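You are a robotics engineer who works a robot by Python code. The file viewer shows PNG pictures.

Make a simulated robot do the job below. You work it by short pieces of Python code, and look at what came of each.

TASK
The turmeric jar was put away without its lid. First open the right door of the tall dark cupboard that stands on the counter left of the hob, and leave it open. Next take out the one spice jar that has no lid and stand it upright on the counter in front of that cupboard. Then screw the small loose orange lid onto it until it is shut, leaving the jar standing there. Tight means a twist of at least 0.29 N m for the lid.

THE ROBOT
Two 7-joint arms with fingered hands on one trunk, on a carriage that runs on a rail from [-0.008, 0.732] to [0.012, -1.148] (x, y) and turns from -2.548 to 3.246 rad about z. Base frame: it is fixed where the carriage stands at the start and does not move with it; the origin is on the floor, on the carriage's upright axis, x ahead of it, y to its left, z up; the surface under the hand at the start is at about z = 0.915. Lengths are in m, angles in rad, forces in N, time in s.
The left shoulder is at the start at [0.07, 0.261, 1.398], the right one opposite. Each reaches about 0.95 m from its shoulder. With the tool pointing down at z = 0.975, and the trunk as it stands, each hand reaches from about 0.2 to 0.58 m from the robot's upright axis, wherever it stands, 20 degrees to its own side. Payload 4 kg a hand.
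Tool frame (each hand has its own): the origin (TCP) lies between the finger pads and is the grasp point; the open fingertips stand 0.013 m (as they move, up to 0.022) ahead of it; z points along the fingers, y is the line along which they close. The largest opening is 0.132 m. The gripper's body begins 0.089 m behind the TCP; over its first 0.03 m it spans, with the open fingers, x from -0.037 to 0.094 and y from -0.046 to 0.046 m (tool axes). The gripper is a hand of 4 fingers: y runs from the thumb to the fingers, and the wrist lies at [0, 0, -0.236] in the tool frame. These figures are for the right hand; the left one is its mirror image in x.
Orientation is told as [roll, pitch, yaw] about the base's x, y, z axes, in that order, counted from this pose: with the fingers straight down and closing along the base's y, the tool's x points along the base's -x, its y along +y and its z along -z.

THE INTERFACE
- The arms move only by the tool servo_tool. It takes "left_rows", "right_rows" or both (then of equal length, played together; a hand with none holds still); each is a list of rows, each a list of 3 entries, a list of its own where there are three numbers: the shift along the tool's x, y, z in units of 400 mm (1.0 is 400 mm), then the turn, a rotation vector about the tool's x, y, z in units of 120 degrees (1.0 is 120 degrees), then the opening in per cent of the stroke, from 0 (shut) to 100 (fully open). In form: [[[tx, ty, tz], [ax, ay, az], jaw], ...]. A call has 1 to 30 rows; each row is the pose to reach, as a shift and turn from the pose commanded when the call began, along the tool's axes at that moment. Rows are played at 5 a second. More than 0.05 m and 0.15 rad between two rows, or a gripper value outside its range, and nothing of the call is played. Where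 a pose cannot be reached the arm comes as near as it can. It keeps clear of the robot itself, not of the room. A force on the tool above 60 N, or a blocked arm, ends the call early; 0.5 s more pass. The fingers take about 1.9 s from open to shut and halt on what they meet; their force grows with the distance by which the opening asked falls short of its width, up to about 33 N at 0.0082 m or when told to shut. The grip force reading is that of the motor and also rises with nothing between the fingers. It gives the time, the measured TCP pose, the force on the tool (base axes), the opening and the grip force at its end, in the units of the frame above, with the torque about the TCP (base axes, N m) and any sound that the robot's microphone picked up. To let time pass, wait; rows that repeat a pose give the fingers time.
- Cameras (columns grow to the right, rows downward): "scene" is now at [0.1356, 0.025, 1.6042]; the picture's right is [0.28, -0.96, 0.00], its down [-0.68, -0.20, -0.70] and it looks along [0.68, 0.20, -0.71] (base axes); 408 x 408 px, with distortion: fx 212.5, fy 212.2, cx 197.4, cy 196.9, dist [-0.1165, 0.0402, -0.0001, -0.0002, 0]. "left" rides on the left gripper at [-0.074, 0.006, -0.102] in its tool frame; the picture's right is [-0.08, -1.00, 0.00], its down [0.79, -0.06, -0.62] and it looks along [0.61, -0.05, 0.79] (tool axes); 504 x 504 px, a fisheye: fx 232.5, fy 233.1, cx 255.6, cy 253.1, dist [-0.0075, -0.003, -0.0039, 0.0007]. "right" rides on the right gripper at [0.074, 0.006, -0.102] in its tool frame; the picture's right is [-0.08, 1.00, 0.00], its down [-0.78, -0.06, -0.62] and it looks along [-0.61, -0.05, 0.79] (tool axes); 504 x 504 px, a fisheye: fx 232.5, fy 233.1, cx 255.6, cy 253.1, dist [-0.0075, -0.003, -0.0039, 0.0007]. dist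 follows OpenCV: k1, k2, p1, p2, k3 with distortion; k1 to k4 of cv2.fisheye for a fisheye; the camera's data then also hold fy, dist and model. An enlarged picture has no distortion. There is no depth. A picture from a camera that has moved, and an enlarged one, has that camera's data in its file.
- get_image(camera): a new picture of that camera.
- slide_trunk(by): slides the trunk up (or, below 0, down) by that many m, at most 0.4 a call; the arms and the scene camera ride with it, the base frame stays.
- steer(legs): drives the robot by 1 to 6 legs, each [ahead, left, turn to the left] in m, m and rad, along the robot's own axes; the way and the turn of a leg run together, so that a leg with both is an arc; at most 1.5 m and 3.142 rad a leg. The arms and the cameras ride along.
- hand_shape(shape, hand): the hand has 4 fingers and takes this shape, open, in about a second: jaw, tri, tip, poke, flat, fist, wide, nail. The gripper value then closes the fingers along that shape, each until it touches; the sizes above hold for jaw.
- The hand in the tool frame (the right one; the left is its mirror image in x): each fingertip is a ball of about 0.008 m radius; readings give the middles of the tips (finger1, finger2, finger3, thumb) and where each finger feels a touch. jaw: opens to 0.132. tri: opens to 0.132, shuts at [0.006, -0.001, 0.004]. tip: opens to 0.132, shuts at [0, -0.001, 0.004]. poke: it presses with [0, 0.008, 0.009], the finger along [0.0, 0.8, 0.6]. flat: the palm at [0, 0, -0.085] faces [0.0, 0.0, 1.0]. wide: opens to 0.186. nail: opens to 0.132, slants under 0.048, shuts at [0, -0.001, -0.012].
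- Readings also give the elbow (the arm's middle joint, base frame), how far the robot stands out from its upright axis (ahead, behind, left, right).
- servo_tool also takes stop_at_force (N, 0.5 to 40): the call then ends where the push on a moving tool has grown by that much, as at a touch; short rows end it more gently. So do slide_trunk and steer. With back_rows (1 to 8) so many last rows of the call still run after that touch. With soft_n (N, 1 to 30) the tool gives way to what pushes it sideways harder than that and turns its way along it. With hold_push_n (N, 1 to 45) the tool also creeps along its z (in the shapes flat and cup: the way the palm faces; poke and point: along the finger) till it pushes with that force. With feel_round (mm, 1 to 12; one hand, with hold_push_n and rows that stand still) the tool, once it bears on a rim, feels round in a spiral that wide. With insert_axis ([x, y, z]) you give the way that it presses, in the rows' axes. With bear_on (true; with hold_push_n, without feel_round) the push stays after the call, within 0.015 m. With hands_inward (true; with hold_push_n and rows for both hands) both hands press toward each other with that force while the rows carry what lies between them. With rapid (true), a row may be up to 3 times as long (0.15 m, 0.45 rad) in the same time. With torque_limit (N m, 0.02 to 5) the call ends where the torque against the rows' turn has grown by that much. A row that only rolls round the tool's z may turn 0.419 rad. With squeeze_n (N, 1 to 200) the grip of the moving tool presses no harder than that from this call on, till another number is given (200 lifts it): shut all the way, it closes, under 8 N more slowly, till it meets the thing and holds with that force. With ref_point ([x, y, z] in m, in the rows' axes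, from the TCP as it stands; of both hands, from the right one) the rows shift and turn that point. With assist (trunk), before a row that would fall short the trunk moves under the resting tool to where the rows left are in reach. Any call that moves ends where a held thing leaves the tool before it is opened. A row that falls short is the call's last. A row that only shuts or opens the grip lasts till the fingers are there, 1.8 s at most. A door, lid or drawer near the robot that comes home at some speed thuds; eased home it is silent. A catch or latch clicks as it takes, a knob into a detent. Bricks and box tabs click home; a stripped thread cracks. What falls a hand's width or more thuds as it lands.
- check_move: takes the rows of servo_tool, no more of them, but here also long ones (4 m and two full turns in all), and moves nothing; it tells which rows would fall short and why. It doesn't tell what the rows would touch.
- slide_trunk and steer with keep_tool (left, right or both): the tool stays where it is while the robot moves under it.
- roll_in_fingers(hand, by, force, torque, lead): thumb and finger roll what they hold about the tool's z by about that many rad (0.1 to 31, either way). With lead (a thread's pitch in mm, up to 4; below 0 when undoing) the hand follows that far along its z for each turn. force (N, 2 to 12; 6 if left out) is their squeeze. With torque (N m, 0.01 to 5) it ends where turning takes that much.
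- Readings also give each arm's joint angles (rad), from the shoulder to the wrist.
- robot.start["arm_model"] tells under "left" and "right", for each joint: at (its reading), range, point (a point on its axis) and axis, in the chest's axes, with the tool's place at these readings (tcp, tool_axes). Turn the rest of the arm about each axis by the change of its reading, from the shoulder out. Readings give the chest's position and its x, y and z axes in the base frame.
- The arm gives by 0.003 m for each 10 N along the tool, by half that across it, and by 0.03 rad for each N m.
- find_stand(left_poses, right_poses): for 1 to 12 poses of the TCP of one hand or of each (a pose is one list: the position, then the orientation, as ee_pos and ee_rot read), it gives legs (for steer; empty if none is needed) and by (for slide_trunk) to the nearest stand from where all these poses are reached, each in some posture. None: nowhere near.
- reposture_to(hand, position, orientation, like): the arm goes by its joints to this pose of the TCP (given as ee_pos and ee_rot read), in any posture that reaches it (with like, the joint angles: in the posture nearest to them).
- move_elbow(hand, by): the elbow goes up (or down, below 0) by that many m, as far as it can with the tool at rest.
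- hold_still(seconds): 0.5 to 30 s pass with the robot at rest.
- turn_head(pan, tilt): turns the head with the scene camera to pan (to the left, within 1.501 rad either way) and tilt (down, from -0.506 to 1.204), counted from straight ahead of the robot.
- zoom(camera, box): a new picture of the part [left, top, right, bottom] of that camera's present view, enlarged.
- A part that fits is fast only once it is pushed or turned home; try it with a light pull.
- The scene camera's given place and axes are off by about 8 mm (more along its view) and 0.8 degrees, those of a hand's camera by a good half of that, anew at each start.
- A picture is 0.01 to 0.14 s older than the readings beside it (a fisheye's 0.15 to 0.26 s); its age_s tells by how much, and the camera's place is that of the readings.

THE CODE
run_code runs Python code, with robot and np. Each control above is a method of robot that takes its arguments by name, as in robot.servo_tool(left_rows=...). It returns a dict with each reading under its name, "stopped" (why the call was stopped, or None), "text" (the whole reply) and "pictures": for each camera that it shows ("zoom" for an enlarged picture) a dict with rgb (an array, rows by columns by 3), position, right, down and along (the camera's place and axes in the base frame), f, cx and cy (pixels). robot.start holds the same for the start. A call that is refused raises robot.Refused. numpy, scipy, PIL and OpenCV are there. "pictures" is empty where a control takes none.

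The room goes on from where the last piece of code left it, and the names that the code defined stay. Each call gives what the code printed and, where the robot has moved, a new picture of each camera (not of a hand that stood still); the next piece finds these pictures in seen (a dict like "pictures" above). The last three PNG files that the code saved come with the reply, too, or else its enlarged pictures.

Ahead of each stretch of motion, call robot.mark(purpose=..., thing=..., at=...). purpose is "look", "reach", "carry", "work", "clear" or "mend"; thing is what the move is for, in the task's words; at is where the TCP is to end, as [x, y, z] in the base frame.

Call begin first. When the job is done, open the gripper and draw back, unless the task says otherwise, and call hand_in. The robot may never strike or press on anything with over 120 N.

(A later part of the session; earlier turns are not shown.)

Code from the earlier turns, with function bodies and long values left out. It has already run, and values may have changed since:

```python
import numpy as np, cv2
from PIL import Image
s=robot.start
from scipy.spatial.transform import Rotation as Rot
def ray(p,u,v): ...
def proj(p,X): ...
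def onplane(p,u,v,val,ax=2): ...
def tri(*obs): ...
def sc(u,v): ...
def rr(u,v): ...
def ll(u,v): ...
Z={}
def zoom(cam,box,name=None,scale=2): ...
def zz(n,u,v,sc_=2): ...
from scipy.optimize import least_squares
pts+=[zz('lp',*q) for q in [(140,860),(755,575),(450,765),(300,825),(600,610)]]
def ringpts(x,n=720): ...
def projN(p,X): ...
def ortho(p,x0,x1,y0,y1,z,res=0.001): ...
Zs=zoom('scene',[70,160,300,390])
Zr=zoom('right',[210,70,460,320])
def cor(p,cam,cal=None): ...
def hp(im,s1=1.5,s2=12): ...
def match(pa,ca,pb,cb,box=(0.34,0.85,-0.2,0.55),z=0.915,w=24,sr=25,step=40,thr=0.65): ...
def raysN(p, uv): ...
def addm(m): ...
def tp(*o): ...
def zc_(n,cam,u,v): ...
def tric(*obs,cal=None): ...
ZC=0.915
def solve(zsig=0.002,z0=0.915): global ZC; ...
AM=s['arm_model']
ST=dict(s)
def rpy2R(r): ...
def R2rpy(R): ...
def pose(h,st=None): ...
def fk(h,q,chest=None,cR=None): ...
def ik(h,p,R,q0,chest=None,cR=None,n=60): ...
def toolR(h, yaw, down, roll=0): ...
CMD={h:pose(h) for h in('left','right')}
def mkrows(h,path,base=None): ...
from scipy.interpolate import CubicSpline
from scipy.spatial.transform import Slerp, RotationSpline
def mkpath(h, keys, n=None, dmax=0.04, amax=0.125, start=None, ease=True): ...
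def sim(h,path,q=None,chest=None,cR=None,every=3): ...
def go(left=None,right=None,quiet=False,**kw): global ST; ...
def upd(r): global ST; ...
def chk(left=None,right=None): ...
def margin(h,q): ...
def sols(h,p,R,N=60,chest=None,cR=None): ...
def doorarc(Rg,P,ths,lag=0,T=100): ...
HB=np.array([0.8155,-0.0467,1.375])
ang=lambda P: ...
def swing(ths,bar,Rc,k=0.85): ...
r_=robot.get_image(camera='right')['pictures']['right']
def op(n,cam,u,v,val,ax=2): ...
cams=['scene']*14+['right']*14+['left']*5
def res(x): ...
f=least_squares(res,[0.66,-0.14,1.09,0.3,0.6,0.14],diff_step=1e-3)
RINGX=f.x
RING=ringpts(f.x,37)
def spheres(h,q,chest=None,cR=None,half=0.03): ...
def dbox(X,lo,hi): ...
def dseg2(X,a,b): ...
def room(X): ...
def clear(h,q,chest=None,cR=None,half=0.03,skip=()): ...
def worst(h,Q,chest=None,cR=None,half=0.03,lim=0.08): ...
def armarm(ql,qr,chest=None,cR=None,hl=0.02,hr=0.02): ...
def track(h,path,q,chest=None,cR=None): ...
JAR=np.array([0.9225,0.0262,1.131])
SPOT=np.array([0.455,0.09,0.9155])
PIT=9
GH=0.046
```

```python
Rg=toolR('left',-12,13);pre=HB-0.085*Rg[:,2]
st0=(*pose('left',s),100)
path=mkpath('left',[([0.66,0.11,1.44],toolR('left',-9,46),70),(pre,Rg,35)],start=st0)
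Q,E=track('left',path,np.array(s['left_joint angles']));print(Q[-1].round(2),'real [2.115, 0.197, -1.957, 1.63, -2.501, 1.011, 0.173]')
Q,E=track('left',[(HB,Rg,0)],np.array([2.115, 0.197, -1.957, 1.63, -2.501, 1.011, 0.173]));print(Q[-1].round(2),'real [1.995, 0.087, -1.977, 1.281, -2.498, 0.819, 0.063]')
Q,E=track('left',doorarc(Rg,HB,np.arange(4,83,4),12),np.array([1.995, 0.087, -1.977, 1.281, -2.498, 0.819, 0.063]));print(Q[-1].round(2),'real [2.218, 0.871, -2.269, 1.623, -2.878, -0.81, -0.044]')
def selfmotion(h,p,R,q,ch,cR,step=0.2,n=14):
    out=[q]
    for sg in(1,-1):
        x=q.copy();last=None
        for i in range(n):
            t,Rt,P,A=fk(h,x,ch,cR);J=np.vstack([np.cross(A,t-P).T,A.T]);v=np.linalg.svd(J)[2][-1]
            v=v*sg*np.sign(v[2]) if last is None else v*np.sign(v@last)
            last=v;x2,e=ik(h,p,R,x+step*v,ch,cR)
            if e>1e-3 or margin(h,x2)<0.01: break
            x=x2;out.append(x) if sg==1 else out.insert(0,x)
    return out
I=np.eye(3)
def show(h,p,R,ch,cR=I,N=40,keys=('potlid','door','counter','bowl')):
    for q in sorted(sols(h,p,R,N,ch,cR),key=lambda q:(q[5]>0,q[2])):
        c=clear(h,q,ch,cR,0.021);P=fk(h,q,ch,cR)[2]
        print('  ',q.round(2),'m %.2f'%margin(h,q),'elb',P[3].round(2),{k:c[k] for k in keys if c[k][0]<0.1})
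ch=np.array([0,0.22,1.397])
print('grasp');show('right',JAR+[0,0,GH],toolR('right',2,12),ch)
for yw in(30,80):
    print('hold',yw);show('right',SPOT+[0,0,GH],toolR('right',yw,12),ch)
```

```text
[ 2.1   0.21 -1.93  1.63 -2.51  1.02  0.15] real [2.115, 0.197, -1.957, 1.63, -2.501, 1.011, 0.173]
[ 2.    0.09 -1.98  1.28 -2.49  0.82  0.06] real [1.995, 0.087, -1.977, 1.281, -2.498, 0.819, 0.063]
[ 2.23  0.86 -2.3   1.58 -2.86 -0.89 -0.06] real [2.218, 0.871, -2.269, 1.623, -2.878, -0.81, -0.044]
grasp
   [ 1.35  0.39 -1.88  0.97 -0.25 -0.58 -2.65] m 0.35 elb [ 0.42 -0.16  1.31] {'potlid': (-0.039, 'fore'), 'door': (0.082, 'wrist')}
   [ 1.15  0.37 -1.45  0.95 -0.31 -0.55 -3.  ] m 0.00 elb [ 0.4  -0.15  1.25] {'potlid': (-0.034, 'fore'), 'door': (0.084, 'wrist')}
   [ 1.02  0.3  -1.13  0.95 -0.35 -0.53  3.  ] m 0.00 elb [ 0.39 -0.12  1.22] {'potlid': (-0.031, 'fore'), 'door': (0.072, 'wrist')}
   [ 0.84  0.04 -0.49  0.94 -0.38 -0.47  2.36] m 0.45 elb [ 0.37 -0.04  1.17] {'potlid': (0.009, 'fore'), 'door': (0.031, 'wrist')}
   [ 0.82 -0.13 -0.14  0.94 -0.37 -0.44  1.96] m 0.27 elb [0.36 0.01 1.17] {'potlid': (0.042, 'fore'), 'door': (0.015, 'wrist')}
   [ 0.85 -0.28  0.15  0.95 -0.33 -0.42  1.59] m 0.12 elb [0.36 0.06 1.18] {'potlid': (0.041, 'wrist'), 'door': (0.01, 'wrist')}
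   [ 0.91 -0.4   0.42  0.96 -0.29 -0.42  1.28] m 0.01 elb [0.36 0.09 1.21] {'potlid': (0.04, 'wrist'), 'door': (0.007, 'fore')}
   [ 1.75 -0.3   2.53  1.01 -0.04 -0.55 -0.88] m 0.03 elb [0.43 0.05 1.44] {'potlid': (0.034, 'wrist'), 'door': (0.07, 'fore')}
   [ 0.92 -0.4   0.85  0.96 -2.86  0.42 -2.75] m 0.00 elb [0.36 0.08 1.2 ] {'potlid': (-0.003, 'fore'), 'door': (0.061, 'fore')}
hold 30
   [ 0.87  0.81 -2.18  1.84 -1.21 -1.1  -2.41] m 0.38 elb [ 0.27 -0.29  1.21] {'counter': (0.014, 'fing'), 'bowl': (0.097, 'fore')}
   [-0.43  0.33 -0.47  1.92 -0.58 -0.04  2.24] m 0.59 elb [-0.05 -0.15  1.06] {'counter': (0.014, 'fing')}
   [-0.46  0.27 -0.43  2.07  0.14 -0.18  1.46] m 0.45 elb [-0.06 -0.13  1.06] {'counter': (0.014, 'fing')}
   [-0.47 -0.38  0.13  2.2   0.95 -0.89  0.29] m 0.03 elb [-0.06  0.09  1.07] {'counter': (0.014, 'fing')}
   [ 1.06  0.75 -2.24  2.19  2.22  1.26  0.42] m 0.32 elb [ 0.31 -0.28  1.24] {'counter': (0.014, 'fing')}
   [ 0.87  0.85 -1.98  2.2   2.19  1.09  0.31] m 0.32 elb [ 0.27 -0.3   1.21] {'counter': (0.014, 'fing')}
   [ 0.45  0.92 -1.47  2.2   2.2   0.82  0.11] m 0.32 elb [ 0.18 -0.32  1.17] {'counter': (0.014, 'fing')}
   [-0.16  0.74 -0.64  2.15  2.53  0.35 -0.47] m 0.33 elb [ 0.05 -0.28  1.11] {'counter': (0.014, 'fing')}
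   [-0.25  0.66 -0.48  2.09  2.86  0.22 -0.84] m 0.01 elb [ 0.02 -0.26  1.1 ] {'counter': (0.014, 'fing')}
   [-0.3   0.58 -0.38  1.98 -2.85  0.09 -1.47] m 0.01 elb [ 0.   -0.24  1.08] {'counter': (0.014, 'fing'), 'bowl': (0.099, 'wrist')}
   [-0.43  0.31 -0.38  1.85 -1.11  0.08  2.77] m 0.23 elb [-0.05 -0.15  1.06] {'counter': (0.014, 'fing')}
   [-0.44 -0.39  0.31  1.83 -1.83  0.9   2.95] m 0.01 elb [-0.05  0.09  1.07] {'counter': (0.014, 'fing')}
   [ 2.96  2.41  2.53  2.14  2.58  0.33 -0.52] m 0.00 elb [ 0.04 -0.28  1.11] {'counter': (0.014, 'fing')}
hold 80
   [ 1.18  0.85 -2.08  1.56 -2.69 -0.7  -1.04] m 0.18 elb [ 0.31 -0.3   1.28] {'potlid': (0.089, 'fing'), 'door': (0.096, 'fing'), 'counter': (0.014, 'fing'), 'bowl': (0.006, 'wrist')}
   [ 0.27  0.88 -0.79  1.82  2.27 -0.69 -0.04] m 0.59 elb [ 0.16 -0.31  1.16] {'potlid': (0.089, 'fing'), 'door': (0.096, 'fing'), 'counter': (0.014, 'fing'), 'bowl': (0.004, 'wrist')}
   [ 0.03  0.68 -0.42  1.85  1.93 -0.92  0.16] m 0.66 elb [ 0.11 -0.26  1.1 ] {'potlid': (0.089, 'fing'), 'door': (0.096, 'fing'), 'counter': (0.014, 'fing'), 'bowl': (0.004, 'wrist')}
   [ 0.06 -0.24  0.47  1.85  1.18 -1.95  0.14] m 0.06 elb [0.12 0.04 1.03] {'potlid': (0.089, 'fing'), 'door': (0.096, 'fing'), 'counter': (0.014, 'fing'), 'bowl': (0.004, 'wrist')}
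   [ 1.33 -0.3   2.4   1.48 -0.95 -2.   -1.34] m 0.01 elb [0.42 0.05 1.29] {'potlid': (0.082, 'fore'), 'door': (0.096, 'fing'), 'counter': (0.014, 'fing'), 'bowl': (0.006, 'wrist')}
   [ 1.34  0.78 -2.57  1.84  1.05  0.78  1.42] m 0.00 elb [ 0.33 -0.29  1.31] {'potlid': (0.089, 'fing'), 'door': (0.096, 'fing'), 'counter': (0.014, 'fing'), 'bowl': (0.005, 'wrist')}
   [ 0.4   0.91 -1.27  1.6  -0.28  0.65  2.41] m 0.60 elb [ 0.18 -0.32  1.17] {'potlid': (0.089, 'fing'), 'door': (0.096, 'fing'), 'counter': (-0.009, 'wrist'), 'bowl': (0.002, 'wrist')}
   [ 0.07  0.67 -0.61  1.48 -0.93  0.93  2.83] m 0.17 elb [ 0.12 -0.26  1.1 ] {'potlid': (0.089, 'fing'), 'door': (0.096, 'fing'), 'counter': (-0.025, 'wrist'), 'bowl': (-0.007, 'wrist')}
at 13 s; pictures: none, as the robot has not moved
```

```python
def carry_keys(PIT,yg,yh,GH):
    Rj=toolR('right',yg,PIT);Gj=JAR+[0,0,GH];up=np.array([0,0,0.012]);back=np.array([np.cos(np.radians(yg)),np.sin(np.radians(yg)),0])
    return Rj,Gj,[(Gj+up-0.02*back,Rj,0),(Gj+[-0.13,0.008,0.03],Rj,0),([0.64,0.05,1.22],toolR('right',yg+4,PIT),0),([0.52,0.07,1.17],toolR('right',yg*.5+yh*.5,PIT),0),([0.46,0.088,1.06],toolR('right',yh-3,PIT),0),(SPOT+[0,0,GH],toolR('right',yh,PIT),0)]
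out=[]
for Y in(0.1,0.15,0.2,0.25):
  for dz in(0,0.05):
    for PIT in(7,11):
      for yg in(0,5):
        for q3 in(-0.9,-1.3):
          ch=np.array([0,Y,1.397+dz]);Rj,Gj,keys=carry_keys(PIT,yg,35,GH)
          q,e=ik('right',Gj,Rj,[1.0,0.25,q3,0.95,2.6,0.55,-0.1],ch,I)
          if e>1e-3 or q[5]<0: continue
          path=mkpath('right',keys,start=(Gj,Rj,0));Q,E=track('right',path,q,ch,I);Q=np.vstack([q,Q])
          W=worst('right',Q,ch,I,0.021,lim=0.2)
          out.append((min(W['potlid'][0],W['door'][0]),Y,dz,PIT,yg,q.round(2),Q[-1].round(2),'m %.2f e %.3f minq6 %.2f'%(min(margin('right',x) for x in Q),E,Q[:,5].min()),W['potlid'],W['door']))
for o in sorted(out,key=lambda o:-o[0])[:25]: print(*o)
```

```text
0.026 0.1 0.05 11 0 [ 1.11  0.05 -0.99  0.78  2.8   0.61 -0.31] [ 0.25  0.59 -1.25  1.95  2.17  0.62 -0.09] m 0.00 e 0.000 minq6 0.61 (0.026, 'fing', 8) (0.027, 'thumb', 9)
0.026 0.1 0.05 11 0 [ 1.15  0.06 -1.11  0.77  2.85  0.63 -0.23] [ 0.26  0.59 -1.27  1.95  2.17  0.64 -0.07] m 0.00 e 0.000 minq6 0.63 (0.026, 'fing', 8) (0.027, 'thumb', 9)
0.024 0.1 0.05 7 0 [ 1.08  0.04 -0.96  0.79  2.63  0.6  -0.2 ] [ 0.33  0.59 -1.41  1.92  1.98  0.73  0.13] m 0.09 e 0.000 minq6 0.60 (0.024, 'fing', 8) (0.027, 'thumb', 9)
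0.024 0.1 0.05 7 0 [ 1.15  0.06 -1.17  0.77  2.71  0.64 -0.06] [ 0.56  0.58 -1.7   1.91  2.03  0.94  0.24] m 0.02 e 0.000 minq6 0.64 (0.024, 'fing', 8) (0.027, 'thumb', 9)
0.024 0.15 0.05 7 0 [ 1.06  0.16 -0.97  0.89  2.71  0.58 -0.24] [ 0.26  0.7  -1.33  1.96  1.9   0.66  0.21] m 0.03 e 0.000 minq6 0.58 (0.024, 'fing', 8) (0.027, 'thumb', 9)
0.024 0.15 0.05 7 0 [ 1.14  0.18 -1.18  0.87  2.76  0.62 -0.08] [ 0.45  0.71 -1.58  1.96  1.93  0.82  0.29] m 0.00 e 0.000 minq6 0.62 (0.024, 'fing', 8) (0.027, 'thumb', 9)
0.024 0.2 0.05 7 0 [ 1.05  0.26 -0.98  0.95  2.76  0.54 -0.26] [-0.    0.73 -0.99  1.98  1.76  0.42  0.26] m 0.00 e 0.001 minq6 0.42 (0.024, 'fing', 8) (0.027, 'thumb', 9)
0.024 0.2 0.05 7 0 [ 1.13  0.29 -1.19  0.94  2.8   0.59 -0.08] [-0.    0.73 -0.99  1.98  1.76  0.42  0.26] m 0.00 e 0.001 minq6 0.42 (0.024, 'fing', 8) (0.027, 'thumb', 9)
0.023 0.15 0.05 11 0 [ 1.07  0.17 -0.94  0.88  2.86  0.59 -0.39] [ 0.12  0.68 -1.08  1.99  2.14  0.49 -0.08] m 0.00 e 0.003 minq6 0.49 (0.023, 'fore', 2) (0.027, 'thumb', 9)
0.023 0.15 0.05 11 0 [ 1.07  0.16 -0.94  0.88  2.86  0.58 -0.39] [ 0.12  0.68 -1.08  1.99  2.14  0.49 -0.08] m 0.00 e 0.003 minq6 0.49 (0.023, 'fore', 2) (0.027, 'thumb', 9)
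0.023 0.25 0.05 7 0 [ 1.04  0.35 -0.98  0.97  2.81  0.48 -0.27] [ 0.37  0.91 -1.51  1.98  1.72  0.74  0.53] m 0.00 e 0.008 minq6 0.48 (0.023, 'fing', 8) (0.027, 'thumb', 9)
0.023 0.25 0.05 7 0 [ 1.13  0.38 -1.19  0.97  2.82  0.53 -0.07] [ 0.37  0.91 -1.51  1.98  1.72  0.74  0.53] m 0.00 e 0.008 minq6 0.53 (0.023, 'fing', 8) (0.027, 'thumb', 9)
0.019 0.1 0 7 0 [ 1.19  0.11 -1.13  0.89  2.85  0.7  -0.22] [ 0.33  0.64 -1.33  2.07  2.16  0.72 -0.06] m 0.00 e 0.000 minq6 0.70 (0.019, 'fore', 0) (0.027, 'thumb', 9)
0.013 0.1 0.05 7 5 [ 1.08  0.09 -0.99  0.82  2.7   0.5  -0.24] [ 0.32  0.59 -1.39  1.92  1.98  0.72  0.12] m 0.02 e 0.000 minq6 0.50 (0.013, 'wrist', 2) (0.032, 'thumb', 9)
0.013 0.15 0.05 7 5 [ 1.07  0.2  -1.    0.9   2.77  0.48 -0.26] [ 0.17  0.68 -1.21  1.96  1.89  0.58  0.17] m 0.00 e 0.004 minq6 0.48 (0.013, 'wrist', 2) (0.032, 'thumb', 9)
0.013 0.15 0.05 7 5 [ 1.15  0.22 -1.2   0.89  2.79  0.52 -0.09] [ 0.17  0.68 -1.21  1.96  1.89  0.58  0.17] m 0.00 e 0.004 minq6 0.52 (0.013, 'wrist', 2) (0.032, 'thumb', 9)
0.012 0.1 0 7 0 [ 1.13  0.1  -0.98  0.9   2.79  0.67 -0.33] [ 0.33  0.64 -1.33  2.07  2.16  0.72 -0.06] m 0.00 e 0.000 minq6 0.67 (0.012, 'fore', 0) (0.027, 'thumb', 9)
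0.012 0.1 0.05 7 5 [ 1.15  0.11 -1.19  0.8   2.75  0.55 -0.08] [ 0.44  0.59 -1.55  1.92  2.    0.83  0.18] m 0.00 e 0.000 minq6 0.55 (0.012, 'wrist', 2) (0.032, 'thumb', 9)
0.012 0.15 0 7 0 [ 1.11  0.21 -0.98  0.99  2.86  0.65 -0.36] [ 0.11  0.72 -1.06  2.11  2.15  0.51 -0.1 ] m 0.00 e 0.003 minq6 0.51 (0.012, 'fore', 0) (0.026, 'thumb', 9)
0.011 0.15 0 7 0 [ 1.1   0.21 -0.96  0.99  2.86  0.64 -0.37] [ 0.11  0.72 -1.06  2.11  2.15  0.51 -0.1 ] m 0.00 e 0.003 minq6 0.51 (0.011, 'fore', 0) (0.026, 'thumb', 9)
0.008 0.1 0 11 0 [ 1.05  0.05 -0.71  0.91  2.85  0.65 -0.64] [ 0.08  0.58 -0.95  2.07  2.49  0.49 -0.5 ] m 0.00 e 0.002 minq6 0.49 (0.008, 'fore', 0) (0.027, 'thumb', 9)
0.008 0.2 0.05 7 5 [ 1.06  0.3  -1.01  0.94  2.83  0.43 -0.28] [ 0.56  0.8  -1.74  1.98  1.87  0.89  0.43] m 0.00 e 0.009 minq6 0.43 (0.008, 'wrist', 2) (0.032, 'thumb', 9)
0.008 0.2 0.05 7 5 [ 1.14  0.32 -1.21  0.95  2.82  0.48 -0.08] [ 0.56  0.8  -1.74  1.98  1.87  0.89  0.43] m 0.00 e 0.009 minq6 0.48 (0.008, 'wrist', 2) (0.032, 'thumb', 9)
0.007 0.1 0 11 0 [ 1.04  0.04 -0.67  0.91  2.83  0.64 -0.67] [ 0.08  0.58 -0.95  2.07  2.49  0.49 -0.5 ] m 0.00 e 0.002 minq6 0.49 (0.007, 'fore', 0) (0.027, 'thumb', 9)
0.006 0.1 0.05 11 5 [ 1.06  0.08 -0.86  0.81  2.86  0.49 -0.5 ] [ 0.15  0.56 -1.11  1.95  2.2   0.53 -0.18] m 0.00 e 0.011 minq6 0.49 (0.006, 'fore', 1) (0.031, 'thumb', 9)
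at 13 s; pictures: none, as the robot has not moved
```

```python
LID=np.array([0.4446,0.0993,0.9155])
def downR(yaw): return rpy2R([0,0,np.radians(yaw)])   # left: camera toward azimuth yaw
ch=np.array([0,0.096,1.447])
for nm,p in(('lid',LID+[0,0,0.015]),('cap',SPOT+[0,0,0.105])):
    print(nm);show('left',p,downR(90),ch,N=40,keys=('potlid','door'))
print('now');print(ST['left_joint angles'],clear('left',np.array(ST['left_joint angles'])))
```

```text
lid
   [ 1.5   0.05 -2.37  1.82  1.23 -0.82 -1.2 ] m 0.19 elb [0.44 0.35 1.4 ] {'door': (0.077, 'thumb')}
   [ 1.29  0.19 -2.1   1.81  1.11 -1.11 -1.34] m 0.47 elb [0.42 0.4  1.33] {'door': (0.077, 'thumb')}
   [ 0.66  0.22 -1.36  1.76  0.69 -1.67 -1.75] m 0.34 elb [0.3  0.41 1.16] {'door': (0.077, 'thumb')}
   [ 0.09 -0.4  -0.49  1.56 -0.32 -1.82 -2.67] m 0.00 elb [0.13 0.2  1.11] {'door': (0.077, 'thumb')}
   [ 1.28  0.16 -1.99  1.42 -1.81  1.08  1.38] m 0.56 elb [0.42 0.39 1.33] {'door': (0.016, 'wrist')}
   [ 1.04  0.24 -1.64  1.44 -2.07  1.33  1.28] m 0.64 elb [0.39 0.41 1.26] {'door': (0.014, 'wrist')}
   [ 0.79  0.24 -1.27  1.47 -2.33  1.55  1.12] m 0.45 elb [0.34 0.41 1.19] {'door': (0.014, 'wrist')}
   [ 0.52  0.14 -0.88  1.52 -2.66  1.76  0.87] m 0.20 elb [0.27 0.38 1.13] {'door': (0.022, 'wrist')}
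   [ 0.08 -0.39 -0.17  1.7   2.76  1.84  0.11] m 0.01 elb [0.13 0.21 1.11] {'door': (0.073, 'wrist')}
cap
   [ 1.52  0.18 -2.09  1.94  1.31 -1.1  -1.3 ] m 0.47 elb [0.44 0.4  1.41] {'door': (0.074, 'thumb')}
   [ 1.07  0.27 -1.61  1.92  1.06 -1.58 -1.48] m 0.43 elb [0.39 0.43 1.27] {'door': (0.074, 'thumb')}
   [ 1.38  0.2  -1.85  1.53 -1.76  1.25  1.39] m 0.60 elb [0.43 0.4  1.37] {'door': (0.013, 'wrist')}
   [ 0.67  0.13 -0.9   1.62 -2.51  1.92  0.98] m 0.09 elb [0.32 0.38 1.17] {'door': (0.009, 'wrist')}
now
[2.206, 0.859, -2.281, 1.553, -2.873, -0.923, -0.065] {'counter': (0.429, 'fing'), 'potlid': (0.271, 'fing'), 'door': (-0.009, 'fing'), 'frameR': (0.305, 'fing'), 'cupL': (0.129, 'fing'), 'shelf': (0.311, 'fing'), 'shelf2': (0.216, 'fing'), 'bowl': (0.51, 'fing'), 'pot': (0.63, 'thumb')}
at 13 s; pictures: none, as the robot has not moved
```

```python
q=np.array(ST['left_joint angles']);t,R,P,A=fk('left',q)
w=P[5];W5=P[4]+A[4]*((w-P[4])@A[4]);o=(W5-w)/np.linalg.norm(W5-w)
pc=cor(Z['shand'],'scene')
for d in(-0.04,0,0.065,0.10,0.11,0.12): print(d,(proj(pc,w+d*o)*2).round(0))
print('px per m',np.linalg.norm(proj(pc,w+0.01*R[:,2])-proj(pc,w))*200)
SPOT=np.array([0.44,0.09,0.9155]);GH=0.043
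def carry_keys(PIT,yg,yh,GH):
    Rj=toolR('right',yg,PIT);Gj=JAR+[0,0,GH];up=np.array([0,0,0.012]);back=np.array([np.cos(np.radians(yg)),np.sin(np.radians(yg)),0])
    return Rj,Gj,[(Gj+up-0.02*back,Rj,0),(Gj+[-0.13,0.008,0.04],Rj,0),([0.64,0.04,1.25],toolR('right',yg+4,PIT),0),([0.51,0.055,1.20],toolR('right',yg*.5+yh*.5,PIT),0),([0.445,0.085,1.07],toolR('right',yh-3,PIT),0),(SPOT+[0,0,GH],toolR('right',yh,PIT),0)]
for Y,hd in((0,0),(0.05,0),(0.1,0),(0,8),(0.08,6)):
  for dz in(0.0,0.05):
    for PIT in(7,):
      for yg in(0,):
        for q3 in(-0.9,-1.2):
          ch=np.array([0,Y,1.397+dz]);cR=Rot.from_euler('z',hd,degrees=True).as_matrix();Rj,Gj,keys=carry_keys(PIT,yg,35,GH)
          q,e=ik('right',Gj,Rj,[1.0,0.25,q3,0.95,2.6,0.55,-0.1],ch,cR)
          path=mkpath('right',keys,start=(Gj,Rj,0));Q,E=track('right',path,q,ch,cR);Q=np.vstack([q,Q])
          W=worst('right',Q,ch,cR,0.021,lim=0.2)
          print(Y,hd,dz,q.round(2),Q[-1].round(2),'m %.2f e %.3f %.3f'%(min(margin('right',x) for x in Q),e,E),W['potlid'],W['door'])
```

```text
-0.04 [155. 441.]
0 [147. 343.]
0.065 [132. 159.]
0.1 [122.  46.]
0.11 [119.  11.]
0.12 [117. -24.]
px per m 2570.4743744690977
0 0 0.0 [ 1.21 -0.22 -0.94  0.51  2.57  0.62 -0.17] [ 0.54  0.38 -1.62  1.94  2.21  1.   -0.04] m 0.05 e 0.000 0.000 (0.025, 'fore', 0) (0.038, 'thumb', 9)
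0 0 0.0 [ 1.25 -0.22 -1.08  0.47  2.66  0.63 -0.1 ] [ 0.64  0.36 -1.75  1.94  2.24  1.09  0.03] m 0.00 e 0.000 0.000 (0.03, 'fore', 0) (0.038, 'thumb', 9)
0 0 0.05 [ 1.07 -0.4   0.01  0.43  1.63  0.37 -0.22] [-0.2   0.1  -0.61  1.69  2.73  0.02 -1.19] m 0.00 e 0.009 0.000 (0.019, 'fore', 2) (0.038, 'thumb', 9)
0 0 0.05 [ 1.07 -0.4   0.    0.43  1.62  0.37 -0.22] [-0.2   0.1  -0.61  1.69  2.73  0.02 -1.19] m 0.00 e 0.008 0.000 (0.019, 'fore', 2) (0.038, 'thumb', 9)
0.05 0 0.0 [ 1.15 -0.04 -0.97  0.76  2.71  0.67 -0.27] [ 0.46  0.52 -1.54  2.02  2.17  0.9  -0.04] m 0.00 e 0.000 0.000 (0.014, 'fore', 0) (0.038, 'thumb', 9)
0.05 0 0.0 [ 1.2  -0.03 -1.11  0.74  2.77  0.69 -0.18] [ 0.46  0.52 -1.53  2.02  2.17  0.9  -0.04] m 0.00 e 0.000 0.000 (0.019, 'fore', 0) (0.038, 'thumb', 9)
0.05 0 0.05 [ 1.12 -0.12 -0.94  0.59  2.5   0.58 -0.11] [ 0.37  0.48 -1.5   1.87  2.01  0.82  0.08] m 0.10 e 0.000 0.000 (0.03, 'wrist', 2) (0.038, 'thumb', 9)
0.05 0 0.05 [ 1.16 -0.11 -1.1   0.57  2.59  0.61 -0.02] [ 0.54  0.46 -1.72  1.87  2.06  0.99  0.17] m 0.04 e 0.000 0.000 (0.03, 'wrist', 2) (0.038, 'thumb', 9)
0.1 0 0.0 [ 1.12  0.09 -0.98  0.9   2.79  0.67 -0.32] [ 0.07  0.59 -1.04  2.08  2.19  0.52 -0.25] m 0.00 e 0.000 0.002 (0.01, 'fore', 0) (0.038, 'thumb', 9)
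0.1 0 0.0 [ 1.18  0.11 -1.13  0.88  2.84  0.69 -0.21] [ 0.07  0.59 -1.04  2.08  2.19  0.52 -0.25] m 0.00 e 0.000 0.002 (0.017, 'fore', 0) (0.038, 'thumb', 9)
0.1 0 0.05 [ 1.08  0.04 -0.96  0.78  2.62  0.59 -0.19] [ 0.31  0.6  -1.42  1.93  1.95  0.75  0.13] m 0.04 e 0.000 0.000 (0.025, 'fore', 0) (0.038, 'thumb', 9)
0.1 0 0.05 [ 1.13  0.05 -1.12  0.76  2.68  0.63 -0.09] [ 0.48  0.59 -1.65  1.93  1.99  0.91  0.21] m 0.00 e 0.000 0.000 (0.03, 'fore', 0) (0.038, 'thumb', 9)
0 8 0.0 [ 1.1   0.09 -0.95  0.93  2.71  0.82 -0.28] [ 0.5   0.48 -1.61  2.01  2.17  1.11 -0.01] m 0.05 e 0.000 0.000 (0.003, 'fore', 0) (0.038, 'thumb', 9)
0 8 0.0 [ 1.17  0.11 -1.1   0.91  2.79  0.85 -0.19] [ 0.62  0.46 -1.74  2.01  2.2   1.21  0.06] m 0.00 e 0.000 0.000 (0.009, 'fore', 0) (0.038, 'thumb', 9)
0 8 0.05 [ 1.06  0.03 -0.93  0.81  2.57  0.74 -0.17] [ 0.4   0.44 -1.55  1.86  2.04  1.01  0.08] m 0.15 e 0.000 0.000 (0.017, 'fore', 0) (0.038, 'thumb', 9)
0 8 0.05 [ 1.12  0.05 -1.09  0.79  2.65  0.78 -0.08] [ 0.56  0.42 -1.75  1.85  2.11  1.16  0.17] m 0.08 e 0.000 0.000 (0.023, 'fore', 0) (0.038, 'thumb', 9)
0.08 6 0.0 [ 1.07  0.23 -0.96  1.06  2.8   0.78 -0.33] [ 1.17  0.22 -2.49  2.07  2.41  1.73  0.56] m 0.00 e 0.000 0.005 (0.002, 'fore', 0) (0.038, 'thumb', 9)
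0.08 6 0.0 [ 1.15  0.25 -1.11  1.05  2.85  0.81 -0.22] [ 1.17  0.22 -2.49  2.07  2.41  1.73  0.56] m 0.00 e 0.000 0.005 (0.01, 'fore', 0) (0.038, 'thumb', 9)
0.08 6 0.05 [ 1.02  0.18 -0.95  0.96  2.67  0.71 -0.23] [ 0.31  0.62 -1.46  1.95  1.95  0.89  0.14] m 0.04 e 0.000 0.000 (0.015, 'fore', 0) (0.038, 'thumb', 9)
0.08 6 0.05 [ 1.09  0.2  -1.11  0.95  2.73  0.75 -0.12] [ 0.48  0.61 -1.67  1.95  2.    1.03  0.21] m 0.02 e 0.000 0.000 (0.021, 'fore', 0) (0.038, 'thumb', 9)
at 13 s; pictures: none, as the robot has not moved
```

```python
def spheres(h,q,chest=None,cR=None,half=0.03):
    t,R,P,A=fk(h,q,chest,cR);S=[]
    def seg(a,b,r,n,name):
        for u in np.linspace(0,1,n): S.append((a+(b-a)*u,r,name))
    w=P[5];W5=P[4]+A[4]*((w-P[4])@A[4]);o=(W5-w)/np.linalg.norm(W5-w)
    seg(P[2],P[3],0.055,6,'upper');S.append((P[3],0.075,'elbow'));seg(P[4],W5,0.042,8,'fore')
    seg(w,w+0.062*o,0.048,4,'wrist')
    seg(w,t-0.125*R[:,2],0.045,4,'palm')
    sx=1 if h=='right' else -1
    S.append((t+R@[sx*0.08,0.004,-0.112],0.017,'cam'))
    for y,z,r in[(0.036,-0.09,0.012),(half*.55+0.042,-0.045,0.013),(half*.8+0.024,-0.015,0.01),(half+0.008,0.005,0.008)]:
        for x in(-0.023,0,0.023): S.append((t+R@[x,y,z],r,'fing'))
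        S.append((t+R@[0,-y,z],r,'thumb'))
    return S
p0,Rc=pose('left');CMD['left']=(p0,Rc);z=Rc[:,2]
rel=[(p0-0.002*z,Rc,20),(p0-0.004*z,Rc,45),(p0-0.006*z,Rc,50),(p0-0.007*z,Rc,50),(p0-0.009*z,Rc,50),(p0-0.025*z,Rc,50),(p0-0.05*z+[-0.008,0,0],Rc,50),(p0-0.068*z+[-0.02,0,0],Rc,50)]
Q,E=track('left',rel,np.array(ST['left_joint angles']));qa=Q[-1];print(qa.round(2),E)
for az in(150,160,170):
  for seed in([1.4,0.3,-1.9,1.4,-1.6,1.2,2.6],[1.7,0.4,-2.2,1.5,-1.3,1.1,2.6]):
    qb,e=ik('left',LID+[0,0,0.105],downR(az),seed)
    QQ=[qa+(qb-qa)*u for u in np.linspace(0,1,21)]
    print(az,qb.round(2),fk('left',qb)[2][3].round(2),worst('left',QQ,half=0.033),min(armarm(q,ST['right_joint angles'],hr=0.066) for q in QQ))
print(np.array([fk('left',q)[0] for q in QQ[::2]]))
```

```text
[ 2.37  0.95 -2.46  1.57 -2.86 -1.06 -0.08] 2.828696797877643e-05
150 [ 1.54  0.48 -1.94  1.82 -1.7   1.21  2.41] [0.41 0.41 1.38] {'door': (-0.047, 'palm', 13), 'cupL': (0.079, 'fing', 7), 'potlid': (0.057, 'fing', 16)} (0.242, 'wrist', 'fing')
150 [ 1.74  0.38 -2.21  1.82 -1.54  0.98  2.42] [0.42 0.37 1.44] {'door': (-0.048, 'palm', 13), 'potlid': (0.055, 'fing', 15)} (0.242, 'wrist', 'fing')
160 [ 1.54  0.49 -1.93  1.82 -1.7   1.21  2.58] [0.41 0.41 1.38] {'door': (-0.047, 'palm', 13), 'potlid': (0.054, 'fing', 16)} (0.242, 'wrist', 'fing')
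160 [ 1.75  0.38 -2.22  1.82 -1.54  0.97  2.6 ] [0.42 0.37 1.44] {'door': (-0.048, 'palm', 13), 'potlid': (0.051, 'fing', 16)} (0.242, 'wrist', 'fing')
170 [ 1.54  0.49 -1.93  1.82 -1.7   1.21  2.76] [0.41 0.41 1.38] {'door': (-0.047, 'palm', 13), 'potlid': (0.05, 'fing', 16)} (0.242, 'wrist', 'fing')
170 [ 1.76  0.37 -2.23  1.82 -1.53  0.95  2.77] [0.43 0.37 1.45] {'door': (-0.048, 'palm', 13), 'potlid': (0.047, 'fing', 16)} (0.242, 'wrist', 'fing')
[[0.5864 0.2412 1.3909]
 [0.6211 0.204  1.3816]
 [0.6514 0.1729 1.3618]
 [0.6743 0.1474 1.3306]
 [0.6868 0.127  1.2884]
 [0.6855 0.1113 1.2376]
 [0.6681 0.0998 1.182 ]
 [0.6333 0.0927 1.1269]
 [0.5822 0.0902 1.0779]
 [0.5176 0.0923 1.0409]
 [0.4446 0.0993 1.0205]]
at 13 s; pictures: none, as the robot has not moved
```

```python
def jpath(h,qs,jaws,dmax=0.046,amax=0.14,chest=None,cR=None,end=None,start=None):
    # smooth joint-space spline -> tool rows of even size
    qs=np.array(qs);c=np.r_[0,np.cumsum(np.linalg.norm(np.diff(qs,axis=0),axis=1))];sp=CubicSpline(c,qs,bc_type='natural')
    u=np.linspace(0,c[-1],300);F=[fk(h,sp(x),chest,cR)[:2] for x in u]
    P=np.array([f[0] for f in F]);RR=Rot.from_matrix([f[1] for f in F])
    w=u/c[-1]
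    for tgt,i,ww in((start,0,1-w),(end,-1,w)):
        if tgt is not None:
            P=P+ww[:,None]*(tgt[0]-P[i]);RR=Rot.from_rotvec(ww[:,None]*(Rot.from_matrix(tgt[1])*RR[i].inv()).as_rotvec())*RR
    d=np.maximum(np.linalg.norm(np.diff(P,axis=0),axis=1)/dmax,(RR[:-1].inv()*RR[1:]).magnitude()/amax);cs=np.r_[0,np.cumsum(d)]
    N=int(np.ceil(cs[-1]+0.5));t=np.r_[np.arange(1,N),N-0.5]/(N-0.5)*cs[-1]
    Pi=np.stack([np.interp(t,cs,P[:,k]) for k in range(3)],1);Ri=Slerp(cs,RR)(np.minimum(t,cs[-1])).as_matrix();J=np.interp(np.interp(t,cs,u),c,jaws)
    return list(zip(Pi,Ri,J))
# via: wrist straight, hand pointing right and down, beside the door's edge
best=[]
for az in(20,60):
  qb,e=ik('left',LID+[0,0,0.105],downR(az),[1.6,0.45,-2.0,1.8,-1.65,1.15,0.5])
  for q1,q2,q3,q4 in[(2.3,0.8,-2.4,2.1),(2.2,0.8,-2.3,2.2),(2.2,0.9,-2.35,2.25),(2.1,0.8,-2.3,2.2),(2.3,0.9,-2.45,2.2)]:
    qm=np.array([q1,q2,q3,q4,-2.6,0.0,-0.1]);
    path=jpath('left',[qa,qm,qb],[50,50,50],end=(LID+[0,0,0.105],downR(az)),start=rel[-1][:2])
    Q,E=track('left',path,qa)
    print(az,qm[:4],fk('left',qm)[0].round(2),len(path),Q[-1].round(2),'e %.3f step %.2f'%(E,abs(np.diff(Q,axis=0)).max()),worst('left',Q,half=0.033),min(armarm(q,ST['right_joint angles'],hr=0.066) for q in Q))
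```

```text
20 [ 2.3  0.8 -2.4  2.1] [0.56 0.1  1.27] 17 [ 1.84  0.31 -2.35  1.82 -1.45  0.84  0.14] e 0.000 step 0.25 {'door': (-0.021, 'fing', 4)} (0.231, 'wrist', 'fing')
20 [ 2.2  0.8 -2.3  2.2] [0.5  0.06 1.25] 19 [ 1.78  0.36 -2.26  1.82 -1.51  0.93  0.15] e 0.000 step 0.21 {'door': (-0.02, 'fing', 2)} (0.214, 'cam', 'fing')
20 [ 2.2   0.9  -2.35  2.25] [0.48 0.09 1.24] 18 [ 1.77  0.36 -2.25  1.82 -1.52  0.94  0.15] e 0.000 step 0.21 {'door': (-0.013, 'fing', 2)} (0.242, 'wrist', 'fing')
20 [ 2.1  0.8 -2.3  2.2] [0.48 0.06 1.21] 19 [ 1.75  0.38 -2.22  1.82 -1.54  0.97  0.15] e 0.000 step 0.20 {'door': (-0.019, 'fing', 2)} (0.237, 'cam', 'fing')
20 [ 2.3   0.9  -2.45  2.2 ] [0.52 0.12 1.25] 17 [ 1.83  0.31 -2.34  1.82 -1.45  0.85  0.14] e 0.000 step 0.23 {'door': (-0.016, 'fing', 2)} (0.242, 'wrist', 'fing')
60 [ 2.3  0.8 -2.4  2.1] [0.56 0.1  1.27] 21 [ 1.71  0.41 -2.16  1.82 -1.58  1.02  0.85] e 0.000 step 0.25 {'door': (-0.021, 'fing', 4)} (0.234, 'wrist', 'fing')
60 [ 2.2  0.8 -2.3  2.2] [0.5  0.06 1.25] 23 [ 1.64  0.44 -2.07  1.82 -1.63  1.1   0.85] e 0.000 step 0.20 {'door': (-0.02, 'fing', 2)} (0.214, 'cam', 'fing')
60 [ 2.2   0.9  -2.35  2.25] [0.48 0.09 1.24] 22 [ 1.64  0.44 -2.07  1.82 -1.63  1.1   0.85] e 0.000 step 0.20 {'door': (-0.014, 'fing', 2)} (0.242, 'wrist', 'fing')
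60 [ 2.1  0.8 -2.3  2.2] [0.48 0.06 1.21] 23 [ 1.61  0.46 -2.03  1.82 -1.65  1.14  0.85] e 0.000 step 0.18 {'door': (-0.02, 'fing', 2)} (0.237, 'cam', 'fing')
60 [ 2.3   0.9  -2.45  2.2 ] [0.52 0.12 1.25] 21 [ 1.7   0.41 -2.15  1.82 -1.58  1.03  0.85] e 0.000 step 0.23 {'door': (-0.016, 'fing', 2)} (0.242, 'wrist', 'fing')
at 13 s; pictures: none, as the robot has not moved
```

```python
cands=[]
for A2,yw,dn in[([0.52,0.235,1.37],-78,17),([0.51,0.22,1.35],-72,22)]:
  pa=mkpath('left',[(A2,toolR('left',yw,dn),50)],start=rel[-1],ease=False,n=2)
  Qa,E=track('left',pa,qa);q2=Qa[-1];print('q2',q2.round(2),E)
  for az in(60,90):
    qb,e=ik('left',LID+[0,0,0.105],downR(az),[1.6,0.45,-2.0,1.8,-1.65,1.15,0.8])
    for qm in[(2.2,0.95,-2.35,2.3,-2.6,0,-0.05),(2.1,0.9,-2.3,2.25,-2.4,0,0.1),(2.1,1.0,-2.25,2.2,-2.5,-0.1,0.2)]:
      qm=np.array(qm)
      path=pa+jpath('left',[q2,qm,qb],[50,50,50],end=(LID+[0,0,0.105],downR(az)),start=pa[-1][:2])
      Q,E=track('left',path,qa);cands.append(path)
      print(len(cands)-1,az,fk('left',qm)[0].round(2),len(path),Q[-1].round(2),'e %.3f step %.2f'%(E,abs(np.diff(Q,axis=0)).max()),worst('left',Q,half=0.033),min(armarm(q,ST['right_joint angles'],hr=0.066) for q in Q))
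```

```text
q2 [ 2.5   1.04 -2.57  1.84 -2.86 -0.84 -0.1 ] 0.03442243674609102
0 60 [0.46 0.09 1.24] 23 [ 1.74  0.38 -2.21  1.82 -1.54  0.98  0.85] e 0.034 step 0.19 {'door': (0.022, 'fing', 2)} (0.242, 'wrist', 'fing')
1 60 [0.46 0.07 1.23] 22 [ 1.77  0.36 -2.25  1.82 -1.52  0.94  0.85] e 0.034 step 0.19 {'door': (0.021, 'fing', 3)} (0.242, 'wrist', 'fing')
2 60 [0.49 0.09 1.27] 22 [ 1.69  0.41 -2.14  1.82 -1.59  1.04  0.85] e 0.034 step 0.17 {'door': (0.02, 'fing', 4)} (0.238, 'thumb', 'fing')
3 90 [0.46 0.09 1.24] 26 [ 1.64  0.44 -2.07  1.82 -1.62  1.1   1.37] e 0.034 step 0.20 {'door': (0.022, 'fing', 2)} (0.242, 'wrist', 'fing')
4 90 [0.46 0.07 1.23] 25 [ 1.68  0.42 -2.13  1.82 -1.59  1.05  1.38] e 0.034 step 0.19 {'door': (0.019, 'fing', 3)} (0.242, 'wrist', 'fing')
5 90 [0.49 0.09 1.27] 25 [ 1.6   0.46 -2.02  1.82 -1.65  1.14  1.37] e 0.034 step 0.18 {'door': (0.018, 'fing', 4)} (0.238, 'thumb', 'fing')
q2 [ 2.51  1.03 -2.57  1.98 -2.86 -0.59 -0.09] 0.05338930877761825
6 60 [0.46 0.09 1.24] 22 [ 1.86  0.29 -2.38  1.82 -1.42  0.81  0.83] e 0.053 step 0.25 {'door': (0.014, 'fing', 2)} (0.242, 'wrist', 'fing')
7 60 [0.46 0.07 1.23] 22 [ 1.92  0.23 -2.47  1.82 -1.35  0.72  0.81] e 0.053 step 0.25 {'door': (0.013, 'fing', 2)} (0.242, 'wrist', 'fing')
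8 60 [0.49 0.09 1.27] 22 [ 1.84  0.31 -2.35  1.82 -1.45  0.85  0.84] e 0.053 step 0.25 {'door': (0.015, 'fing', 2)} (0.241, 'thumb', 'fing')
9 90 [0.46 0.09 1.24] 25 [ 1.76  0.37 -2.24  1.82 -1.52  0.95  1.38] e 0.053 step 0.25 {'door': (0.014, 'fing', 2)} (0.242, 'wrist', 'fing')
10 90 [0.46 0.07 1.23] 25 [ 1.83  0.32 -2.33  1.82 -1.46  0.87  1.37] e 0.053 step 0.25 {'door': (0.013, 'fing', 2)} (0.242, 'wrist', 'fing')
11 90 [0.49 0.09 1.27] 25 [ 1.74  0.38 -2.21  1.82 -1.54  0.98  1.38] e 0.053 step 0.25 {'door': (0.014, 'fing', 2)} (0.241, 'thumb', 'fing')
at 13 s; pictures: none, as the robot has not moved
```

```python
from scipy.optimize import minimize
rel=rel[:7]
rel[6]=(p0-0.05*z+[-0.004,0,0],Rc,50)
Q,E=track('left',rel,np.array(ST['left_joint angles']));qa=Q[-1];print(qa.round(2),E)
az=75
qb,e=ik('left',LID+[0,0,0.105],downR(az),[1.6,0.45,-2.0,1.8,-1.65,1.15,0.8])
lo,hi=np.array(AM['left']['range']).T
def vres(x):
    qs=np.vstack([qa,x.reshape(-1,7),qb]);c=np.arange(len(qs));sp=CubicSpline(c,qs,bc_type='natural');u=np.linspace(0,c[-1],19);QQ=sp(u);r=[]
    T=[]
    for i,q in enumerate(QQ):
        S=spheres('left',q,half=0.033);X=np.array([a[0] for a in S]);rad=np.array([a[1] for a in S])
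        d=dseg2(X,[0.585,0.151],[0.85,0.185])-0.011-rad
        r.append(60*max(0,min(0.045,0.03+0.01*i)-d.min()));r+=list(10*np.maximum(0,lo+min(0.1,0.02*i)-q))
        T.append(fk('left',q)[0])
    T=np.array(T)
    return np.r_[r,np.diff(QQ,axis=0).ravel(),8*np.diff(T,axis=0).ravel(),20*np.diff(T,2,axis=0).ravel()]
f=least_squares(vres,np.r_[[2.3,1.05,-2.35,1.95,-2.7,-0.7,0],[2.0,0.85,-2.2,2.2,-2.3,0.2,0.4]],max_nfev=25)
V=f.x.reshape(-1,7);print(V.round(2))
path=jpath('left',[qa,*V,qb],[50,50,50,50],end=(LID+[0,0,0.105],downR(az)),start=rel[-1][:2])
Q=sim('left',path,qa,every=2);Q,E=track('left',path,qa)
print(len(path),E,abs(np.diff(Q,axis=0)).max(),worst('left',Q,half=0.033),min(armarm(q,ST['right_joint angles'],hr=0.066) for q in Q))
PL=rel+path;print(len(PL))
if len(PL)<=30: chk(left=PL)
```

```text
[ 2.3   0.91 -2.39  1.52 -2.86 -1.04 -0.07] 2.828696797877643e-05
[[ 2.15  1.21 -2.46  2.11 -2.62 -0.35  0.13]
 [ 1.9   0.79 -2.23  2.27 -2.31  0.59  0.52]]
0 [0.593 0.225 1.361] q [ 2.28  0.97 -2.42  1.61 -2.81 -0.95 -0.06] err 0.000 elb [0.26 0.55 1.53] wr [0.55 0.45 1.4 ]
2 [0.565 0.221 1.313] q [ 2.26  1.07 -2.49  1.79 -2.71 -0.78 -0.03] err 0.000 elb [0.24 0.58 1.5 ] wr [0.5  0.45 1.34]
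4 [0.533 0.207 1.269] q [ 2.24  1.15 -2.54  1.96 -2.59 -0.58 -0.01] err 0.000 elb [0.22 0.59 1.48] wr [0.45 0.42 1.3 ]
6 [0.503 0.182 1.226] q [ 2.19  1.16 -2.55  2.11 -2.46 -0.35  0.  ] err 0.000 elb [0.22 0.59 1.47] wr [0.4  0.39 1.28]
8 [0.48  0.152 1.181] q [ 2.07  1.11 -2.45  2.21 -2.28 -0.04 -0.01] err 0.000 elb [0.24 0.58 1.47] wr [0.37 0.34 1.28]
10 [0.466 0.131 1.138] q [ 1.83  1.05 -2.16  2.26 -2.21  0.36  0.06] err 0.000 elb [0.28 0.57 1.43] wr [0.36 0.28 1.28]
12 [0.462 0.118 1.102] q [ 1.71  0.9  -2.01  2.26 -2.22  0.69  0.3 ] err 0.000 elb [0.32 0.53 1.42] wr [0.36 0.23 1.28]
14 [0.463 0.115 1.076] q [ 1.65  0.77 -1.97  2.19 -2.16  0.9   0.51] err 0.000 elb [0.36 0.5  1.41] wr [0.37 0.19 1.28]
16 [0.462 0.113 1.055] q [ 1.61  0.68 -1.94  2.11 -2.06  1.03  0.69] err 0.000 elb [0.38 0.47 1.4 ] wr [0.39 0.16 1.27]
18 [0.459 0.111 1.039] q [ 1.57  0.6  -1.92  2.01 -1.95  1.13  0.85] err 0.000 elb [0.39 0.45 1.39] wr [0.41 0.14 1.27]
20 [0.452 0.106 1.027] q [ 1.53  0.54 -1.9   1.9  -1.82  1.2   0.99] err 0.000 elb [0.41 0.43 1.38] wr [0.43 0.11 1.26]
22 [0.445 0.099 1.02 ] q [ 1.5   0.5  -1.88  1.82 -1.72  1.25  1.09] err 0.000 elb [0.41 0.41 1.36] wr [0.44 0.1  1.26]
23 8.547497115839215e-05 0.20877016027663417 {'door': (0.03, 'wrist', 22)} (0.242, 'wrist', 'fing')
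30
every row is in reach
left fingertips at the last pose, as now bent (base frame): [[0.458, 0.12, 1.023], [0.437, 0.101, 1.016], [0.441, 0.076, 1.02], [0.442, 0.1, 1.024]]
at 13 s; pictures: scene
```

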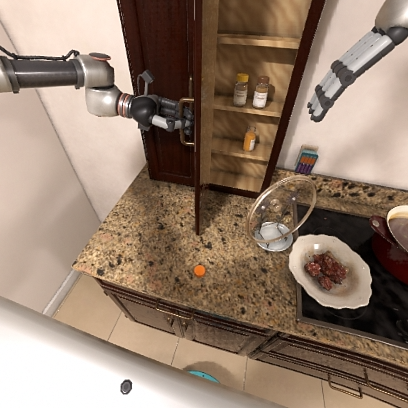

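```python
robot.mark(purpose='clear',thing='right cupboard door',at=list(map(float,rel[-1][0])))
r=go(left=rel,quiet=True)
print(r['stopped'],r['left_force'],r['left_opening'],r['left_touch'] if 'left_touch' in r else None,r['left_joint angles'])
if not r['stopped'] and np.linalg.norm(r['left_force'])<3 and r['left_opening']>0.05:
    robot.mark(purpose='reach',thing='small loose orange lid',at=list(map(float,LID+[0,0,0.0165])))
    r=go(left=path)
```

```text
left off goal 0.0013 0.015
None [0.6, 0.6, -0.1] 0.066 None [2.307, 0.913, -2.396, 1.534, -2.864, -1.021, -0.059]
left off goal 0.0038 0.016
t: 20.1
left_ee_pos: [0.4416, 0.1, 1.0228]
left_ee_rot: [0.01, 0.0, 1.321]
left_force: [-0.4, -0.9, 0.1]
left_wrist_torque: [0.0, 0.01, 0.03]
left_opening: 0.066
left_finger_force: 0.0
left_shape: jaw
left_fingertips: [[-0.0223, 0.041, 0.005], [0.0002, 0.0401, 0.0048], [0.0227, 0.0405, 0.0049], [-0.0004, -0.0428, 0.0033]]
left_joint angles: [1.525, 0.487, -1.913, 1.82, -1.696, 1.237, 1.11]
left_elbow: [0.4116, 0.4096, 1.3727]
right_ee_pos: [0.4633, -0.1421, 1.5067]
right_ee_rot: [0.001, 0.0, -0.001]
right_force: [0.7, 0.3, 0.9]
right_wrist_torque: [0.01, -0.03, 0.01]
right_opening: 0.1319
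right_finger_force: 0.0
right_shape: jaw
right_fingertips: [[0.023, 0.0747, 0.0053], [-0.0002, 0.0739, 0.0045], [-0.0234, 0.0734, 0.0046], [0.0005, -0.076, 0.0048]]
right_joint angles: [2.162, 0.538, -1.281, 1.778, 2.248, -1.984, -0.105]
right_elbow: [0.3444, -0.4259, 1.5941]
left joints allow a turn about the tool's z of: [4.014, -1.92]
trunk travel left (down, up): [-0.876, 0.064]
robot x, y, heading: [0.0018, -0.0044, -0.001]
stands out: [0.552, 0.218, 0.944, 1.359]
chest position: [-0.0, 0.0004, 1.3979]
chest axes: [[1.0, 0.0, 0.0001], [0.0, 1.0, 0.0001], [-0.0001, -0.0001, 1.0]]
head pan, tilt: [0.284, 0.789]
at 20 s; pictures: scene, left
```

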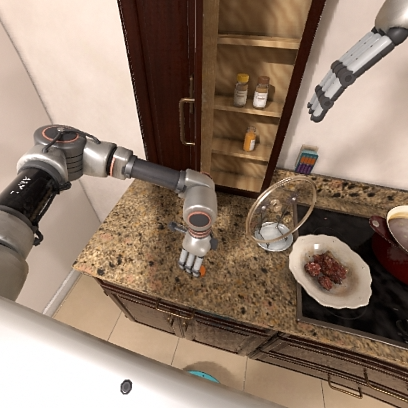

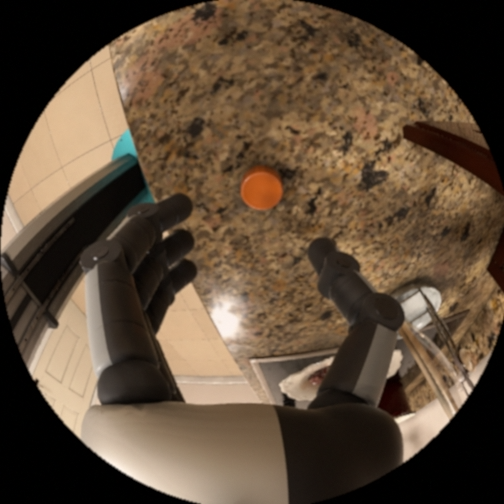

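```python
Zl2=zoom('left',[130,20,420,310])
zoom('left',[222,148,302,228],'llid')
addm(match(Zs,'scene',Zl2,'left',box=(0.34,0.62,-0.08,0.30),step=20,w=18,sr=12))
addm(match(Zr,'right',Zl2,'left',box=(0.34,0.62,-0.08,0.30),step=20,w=18,sr=12))
tp(zc_('sh','scene',437,150),zc_('rh','right',520,785),zc_('lh2','left',460,168))
solve()
def omask(p):
    hsv=cv2.cvtColor(cv2.GaussianBlur(p['rgb'],(3,3),0),cv2.COLOR_RGB2HSV)
    m=((hsv[...,0]<=14)&(hsv[...,0]>=3)&(hsv[...,1]>178)&(hsv[...,2]>70)).astype(np.uint8)
    m=cv2.morphologyEx(m,cv2.MORPH_OPEN,np.ones((5,5),np.uint8))
    cs,_=cv2.findContours(m,cv2.RETR_EXTERNAL,cv2.CHAIN_APPROX_NONE);c=max(cs,key=cv2.contourArea)
    return cv2.convexHull(c)[:,0].astype(float)
def cylpts(c,ax,r,h,n=72,ch=0.0012):
    ax=ax/np.linalg.norm(ax);e1=np.cross(ax,[1,0.01,0.02]);e1/=np.linalg.norm(e1);e2=np.cross(ax,e1);t=np.linspace(0,2*np.pi,n,endpoint=False)
    ring=np.cos(t)[:,None]*e1+np.sin(t)[:,None]*e2
    return np.vstack([c+r*ring,c+r*ring+(h-ch)*ax,c+(r-ch)*ring+h*ax])
dirs=np.stack([np.cos(np.linspace(0,2*np.pi,24,endpoint=False)),np.sin(np.linspace(0,2*np.pi,24,endpoint=False))],1)
obs=[(cor(Z[n],c),omask(Z[n])) for n,c in(('slid','scene'),('rlid','right'),('llid','left'))]
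def res(x):
    X=cylpts(np.array([x[0],x[1],x[4]]),np.array([0,0,1.]),x[2],x[3]);r=[]
    for p,H in obs:
        sc_=np.linalg.norm(p['position']-X[0])/p['f']
        r+=list(((projN(p,X)@dirs.T).max(0)-(H@dirs.T).max(0))*sc_*1000)
    return r+[(x[4]-ZC)*1000*2]
f=least_squares(res,[0.4446,0.099,0.019,0.02,ZC],x_scale=0.001);print(f.x,np.abs(f.fun).max())
LID=np.array([f.x[0],f.x[1],f.x[4]]);LR,LH=f.x[2:4]
im=Z['llid']['rgb'].copy()
for u,v in projN(obs[2][0],cylpts(LID,np.array([0,0,1.]),LR,LH)): cv2.circle(im,(int(u),int(v)),1,(0,255,0),-1)
Image.fromarray(im).resize((1008,1008)).save('llid.png')
```

```text
scene left 142
right left 148
{'scene': array([ 0.0061, -0.004 , -0.0197,  0.0023,  0.0058, -0.0026]), 'right': array([-0.0014, -0.0013,  0.0021,  0.0019, -0.0009,  0.0017]), 'left': array([ 0.0032, -0.0028, -0.0054, -0.0018,  0.0038, -0.0009])} 0.9151533054366037 rms 0.41730171835802526 0.06590258712872175
[0.4494 0.0967 0.0191 0.0163 0.9151] 1.7777559517313233
at 20 s; pictures: llid.png
```

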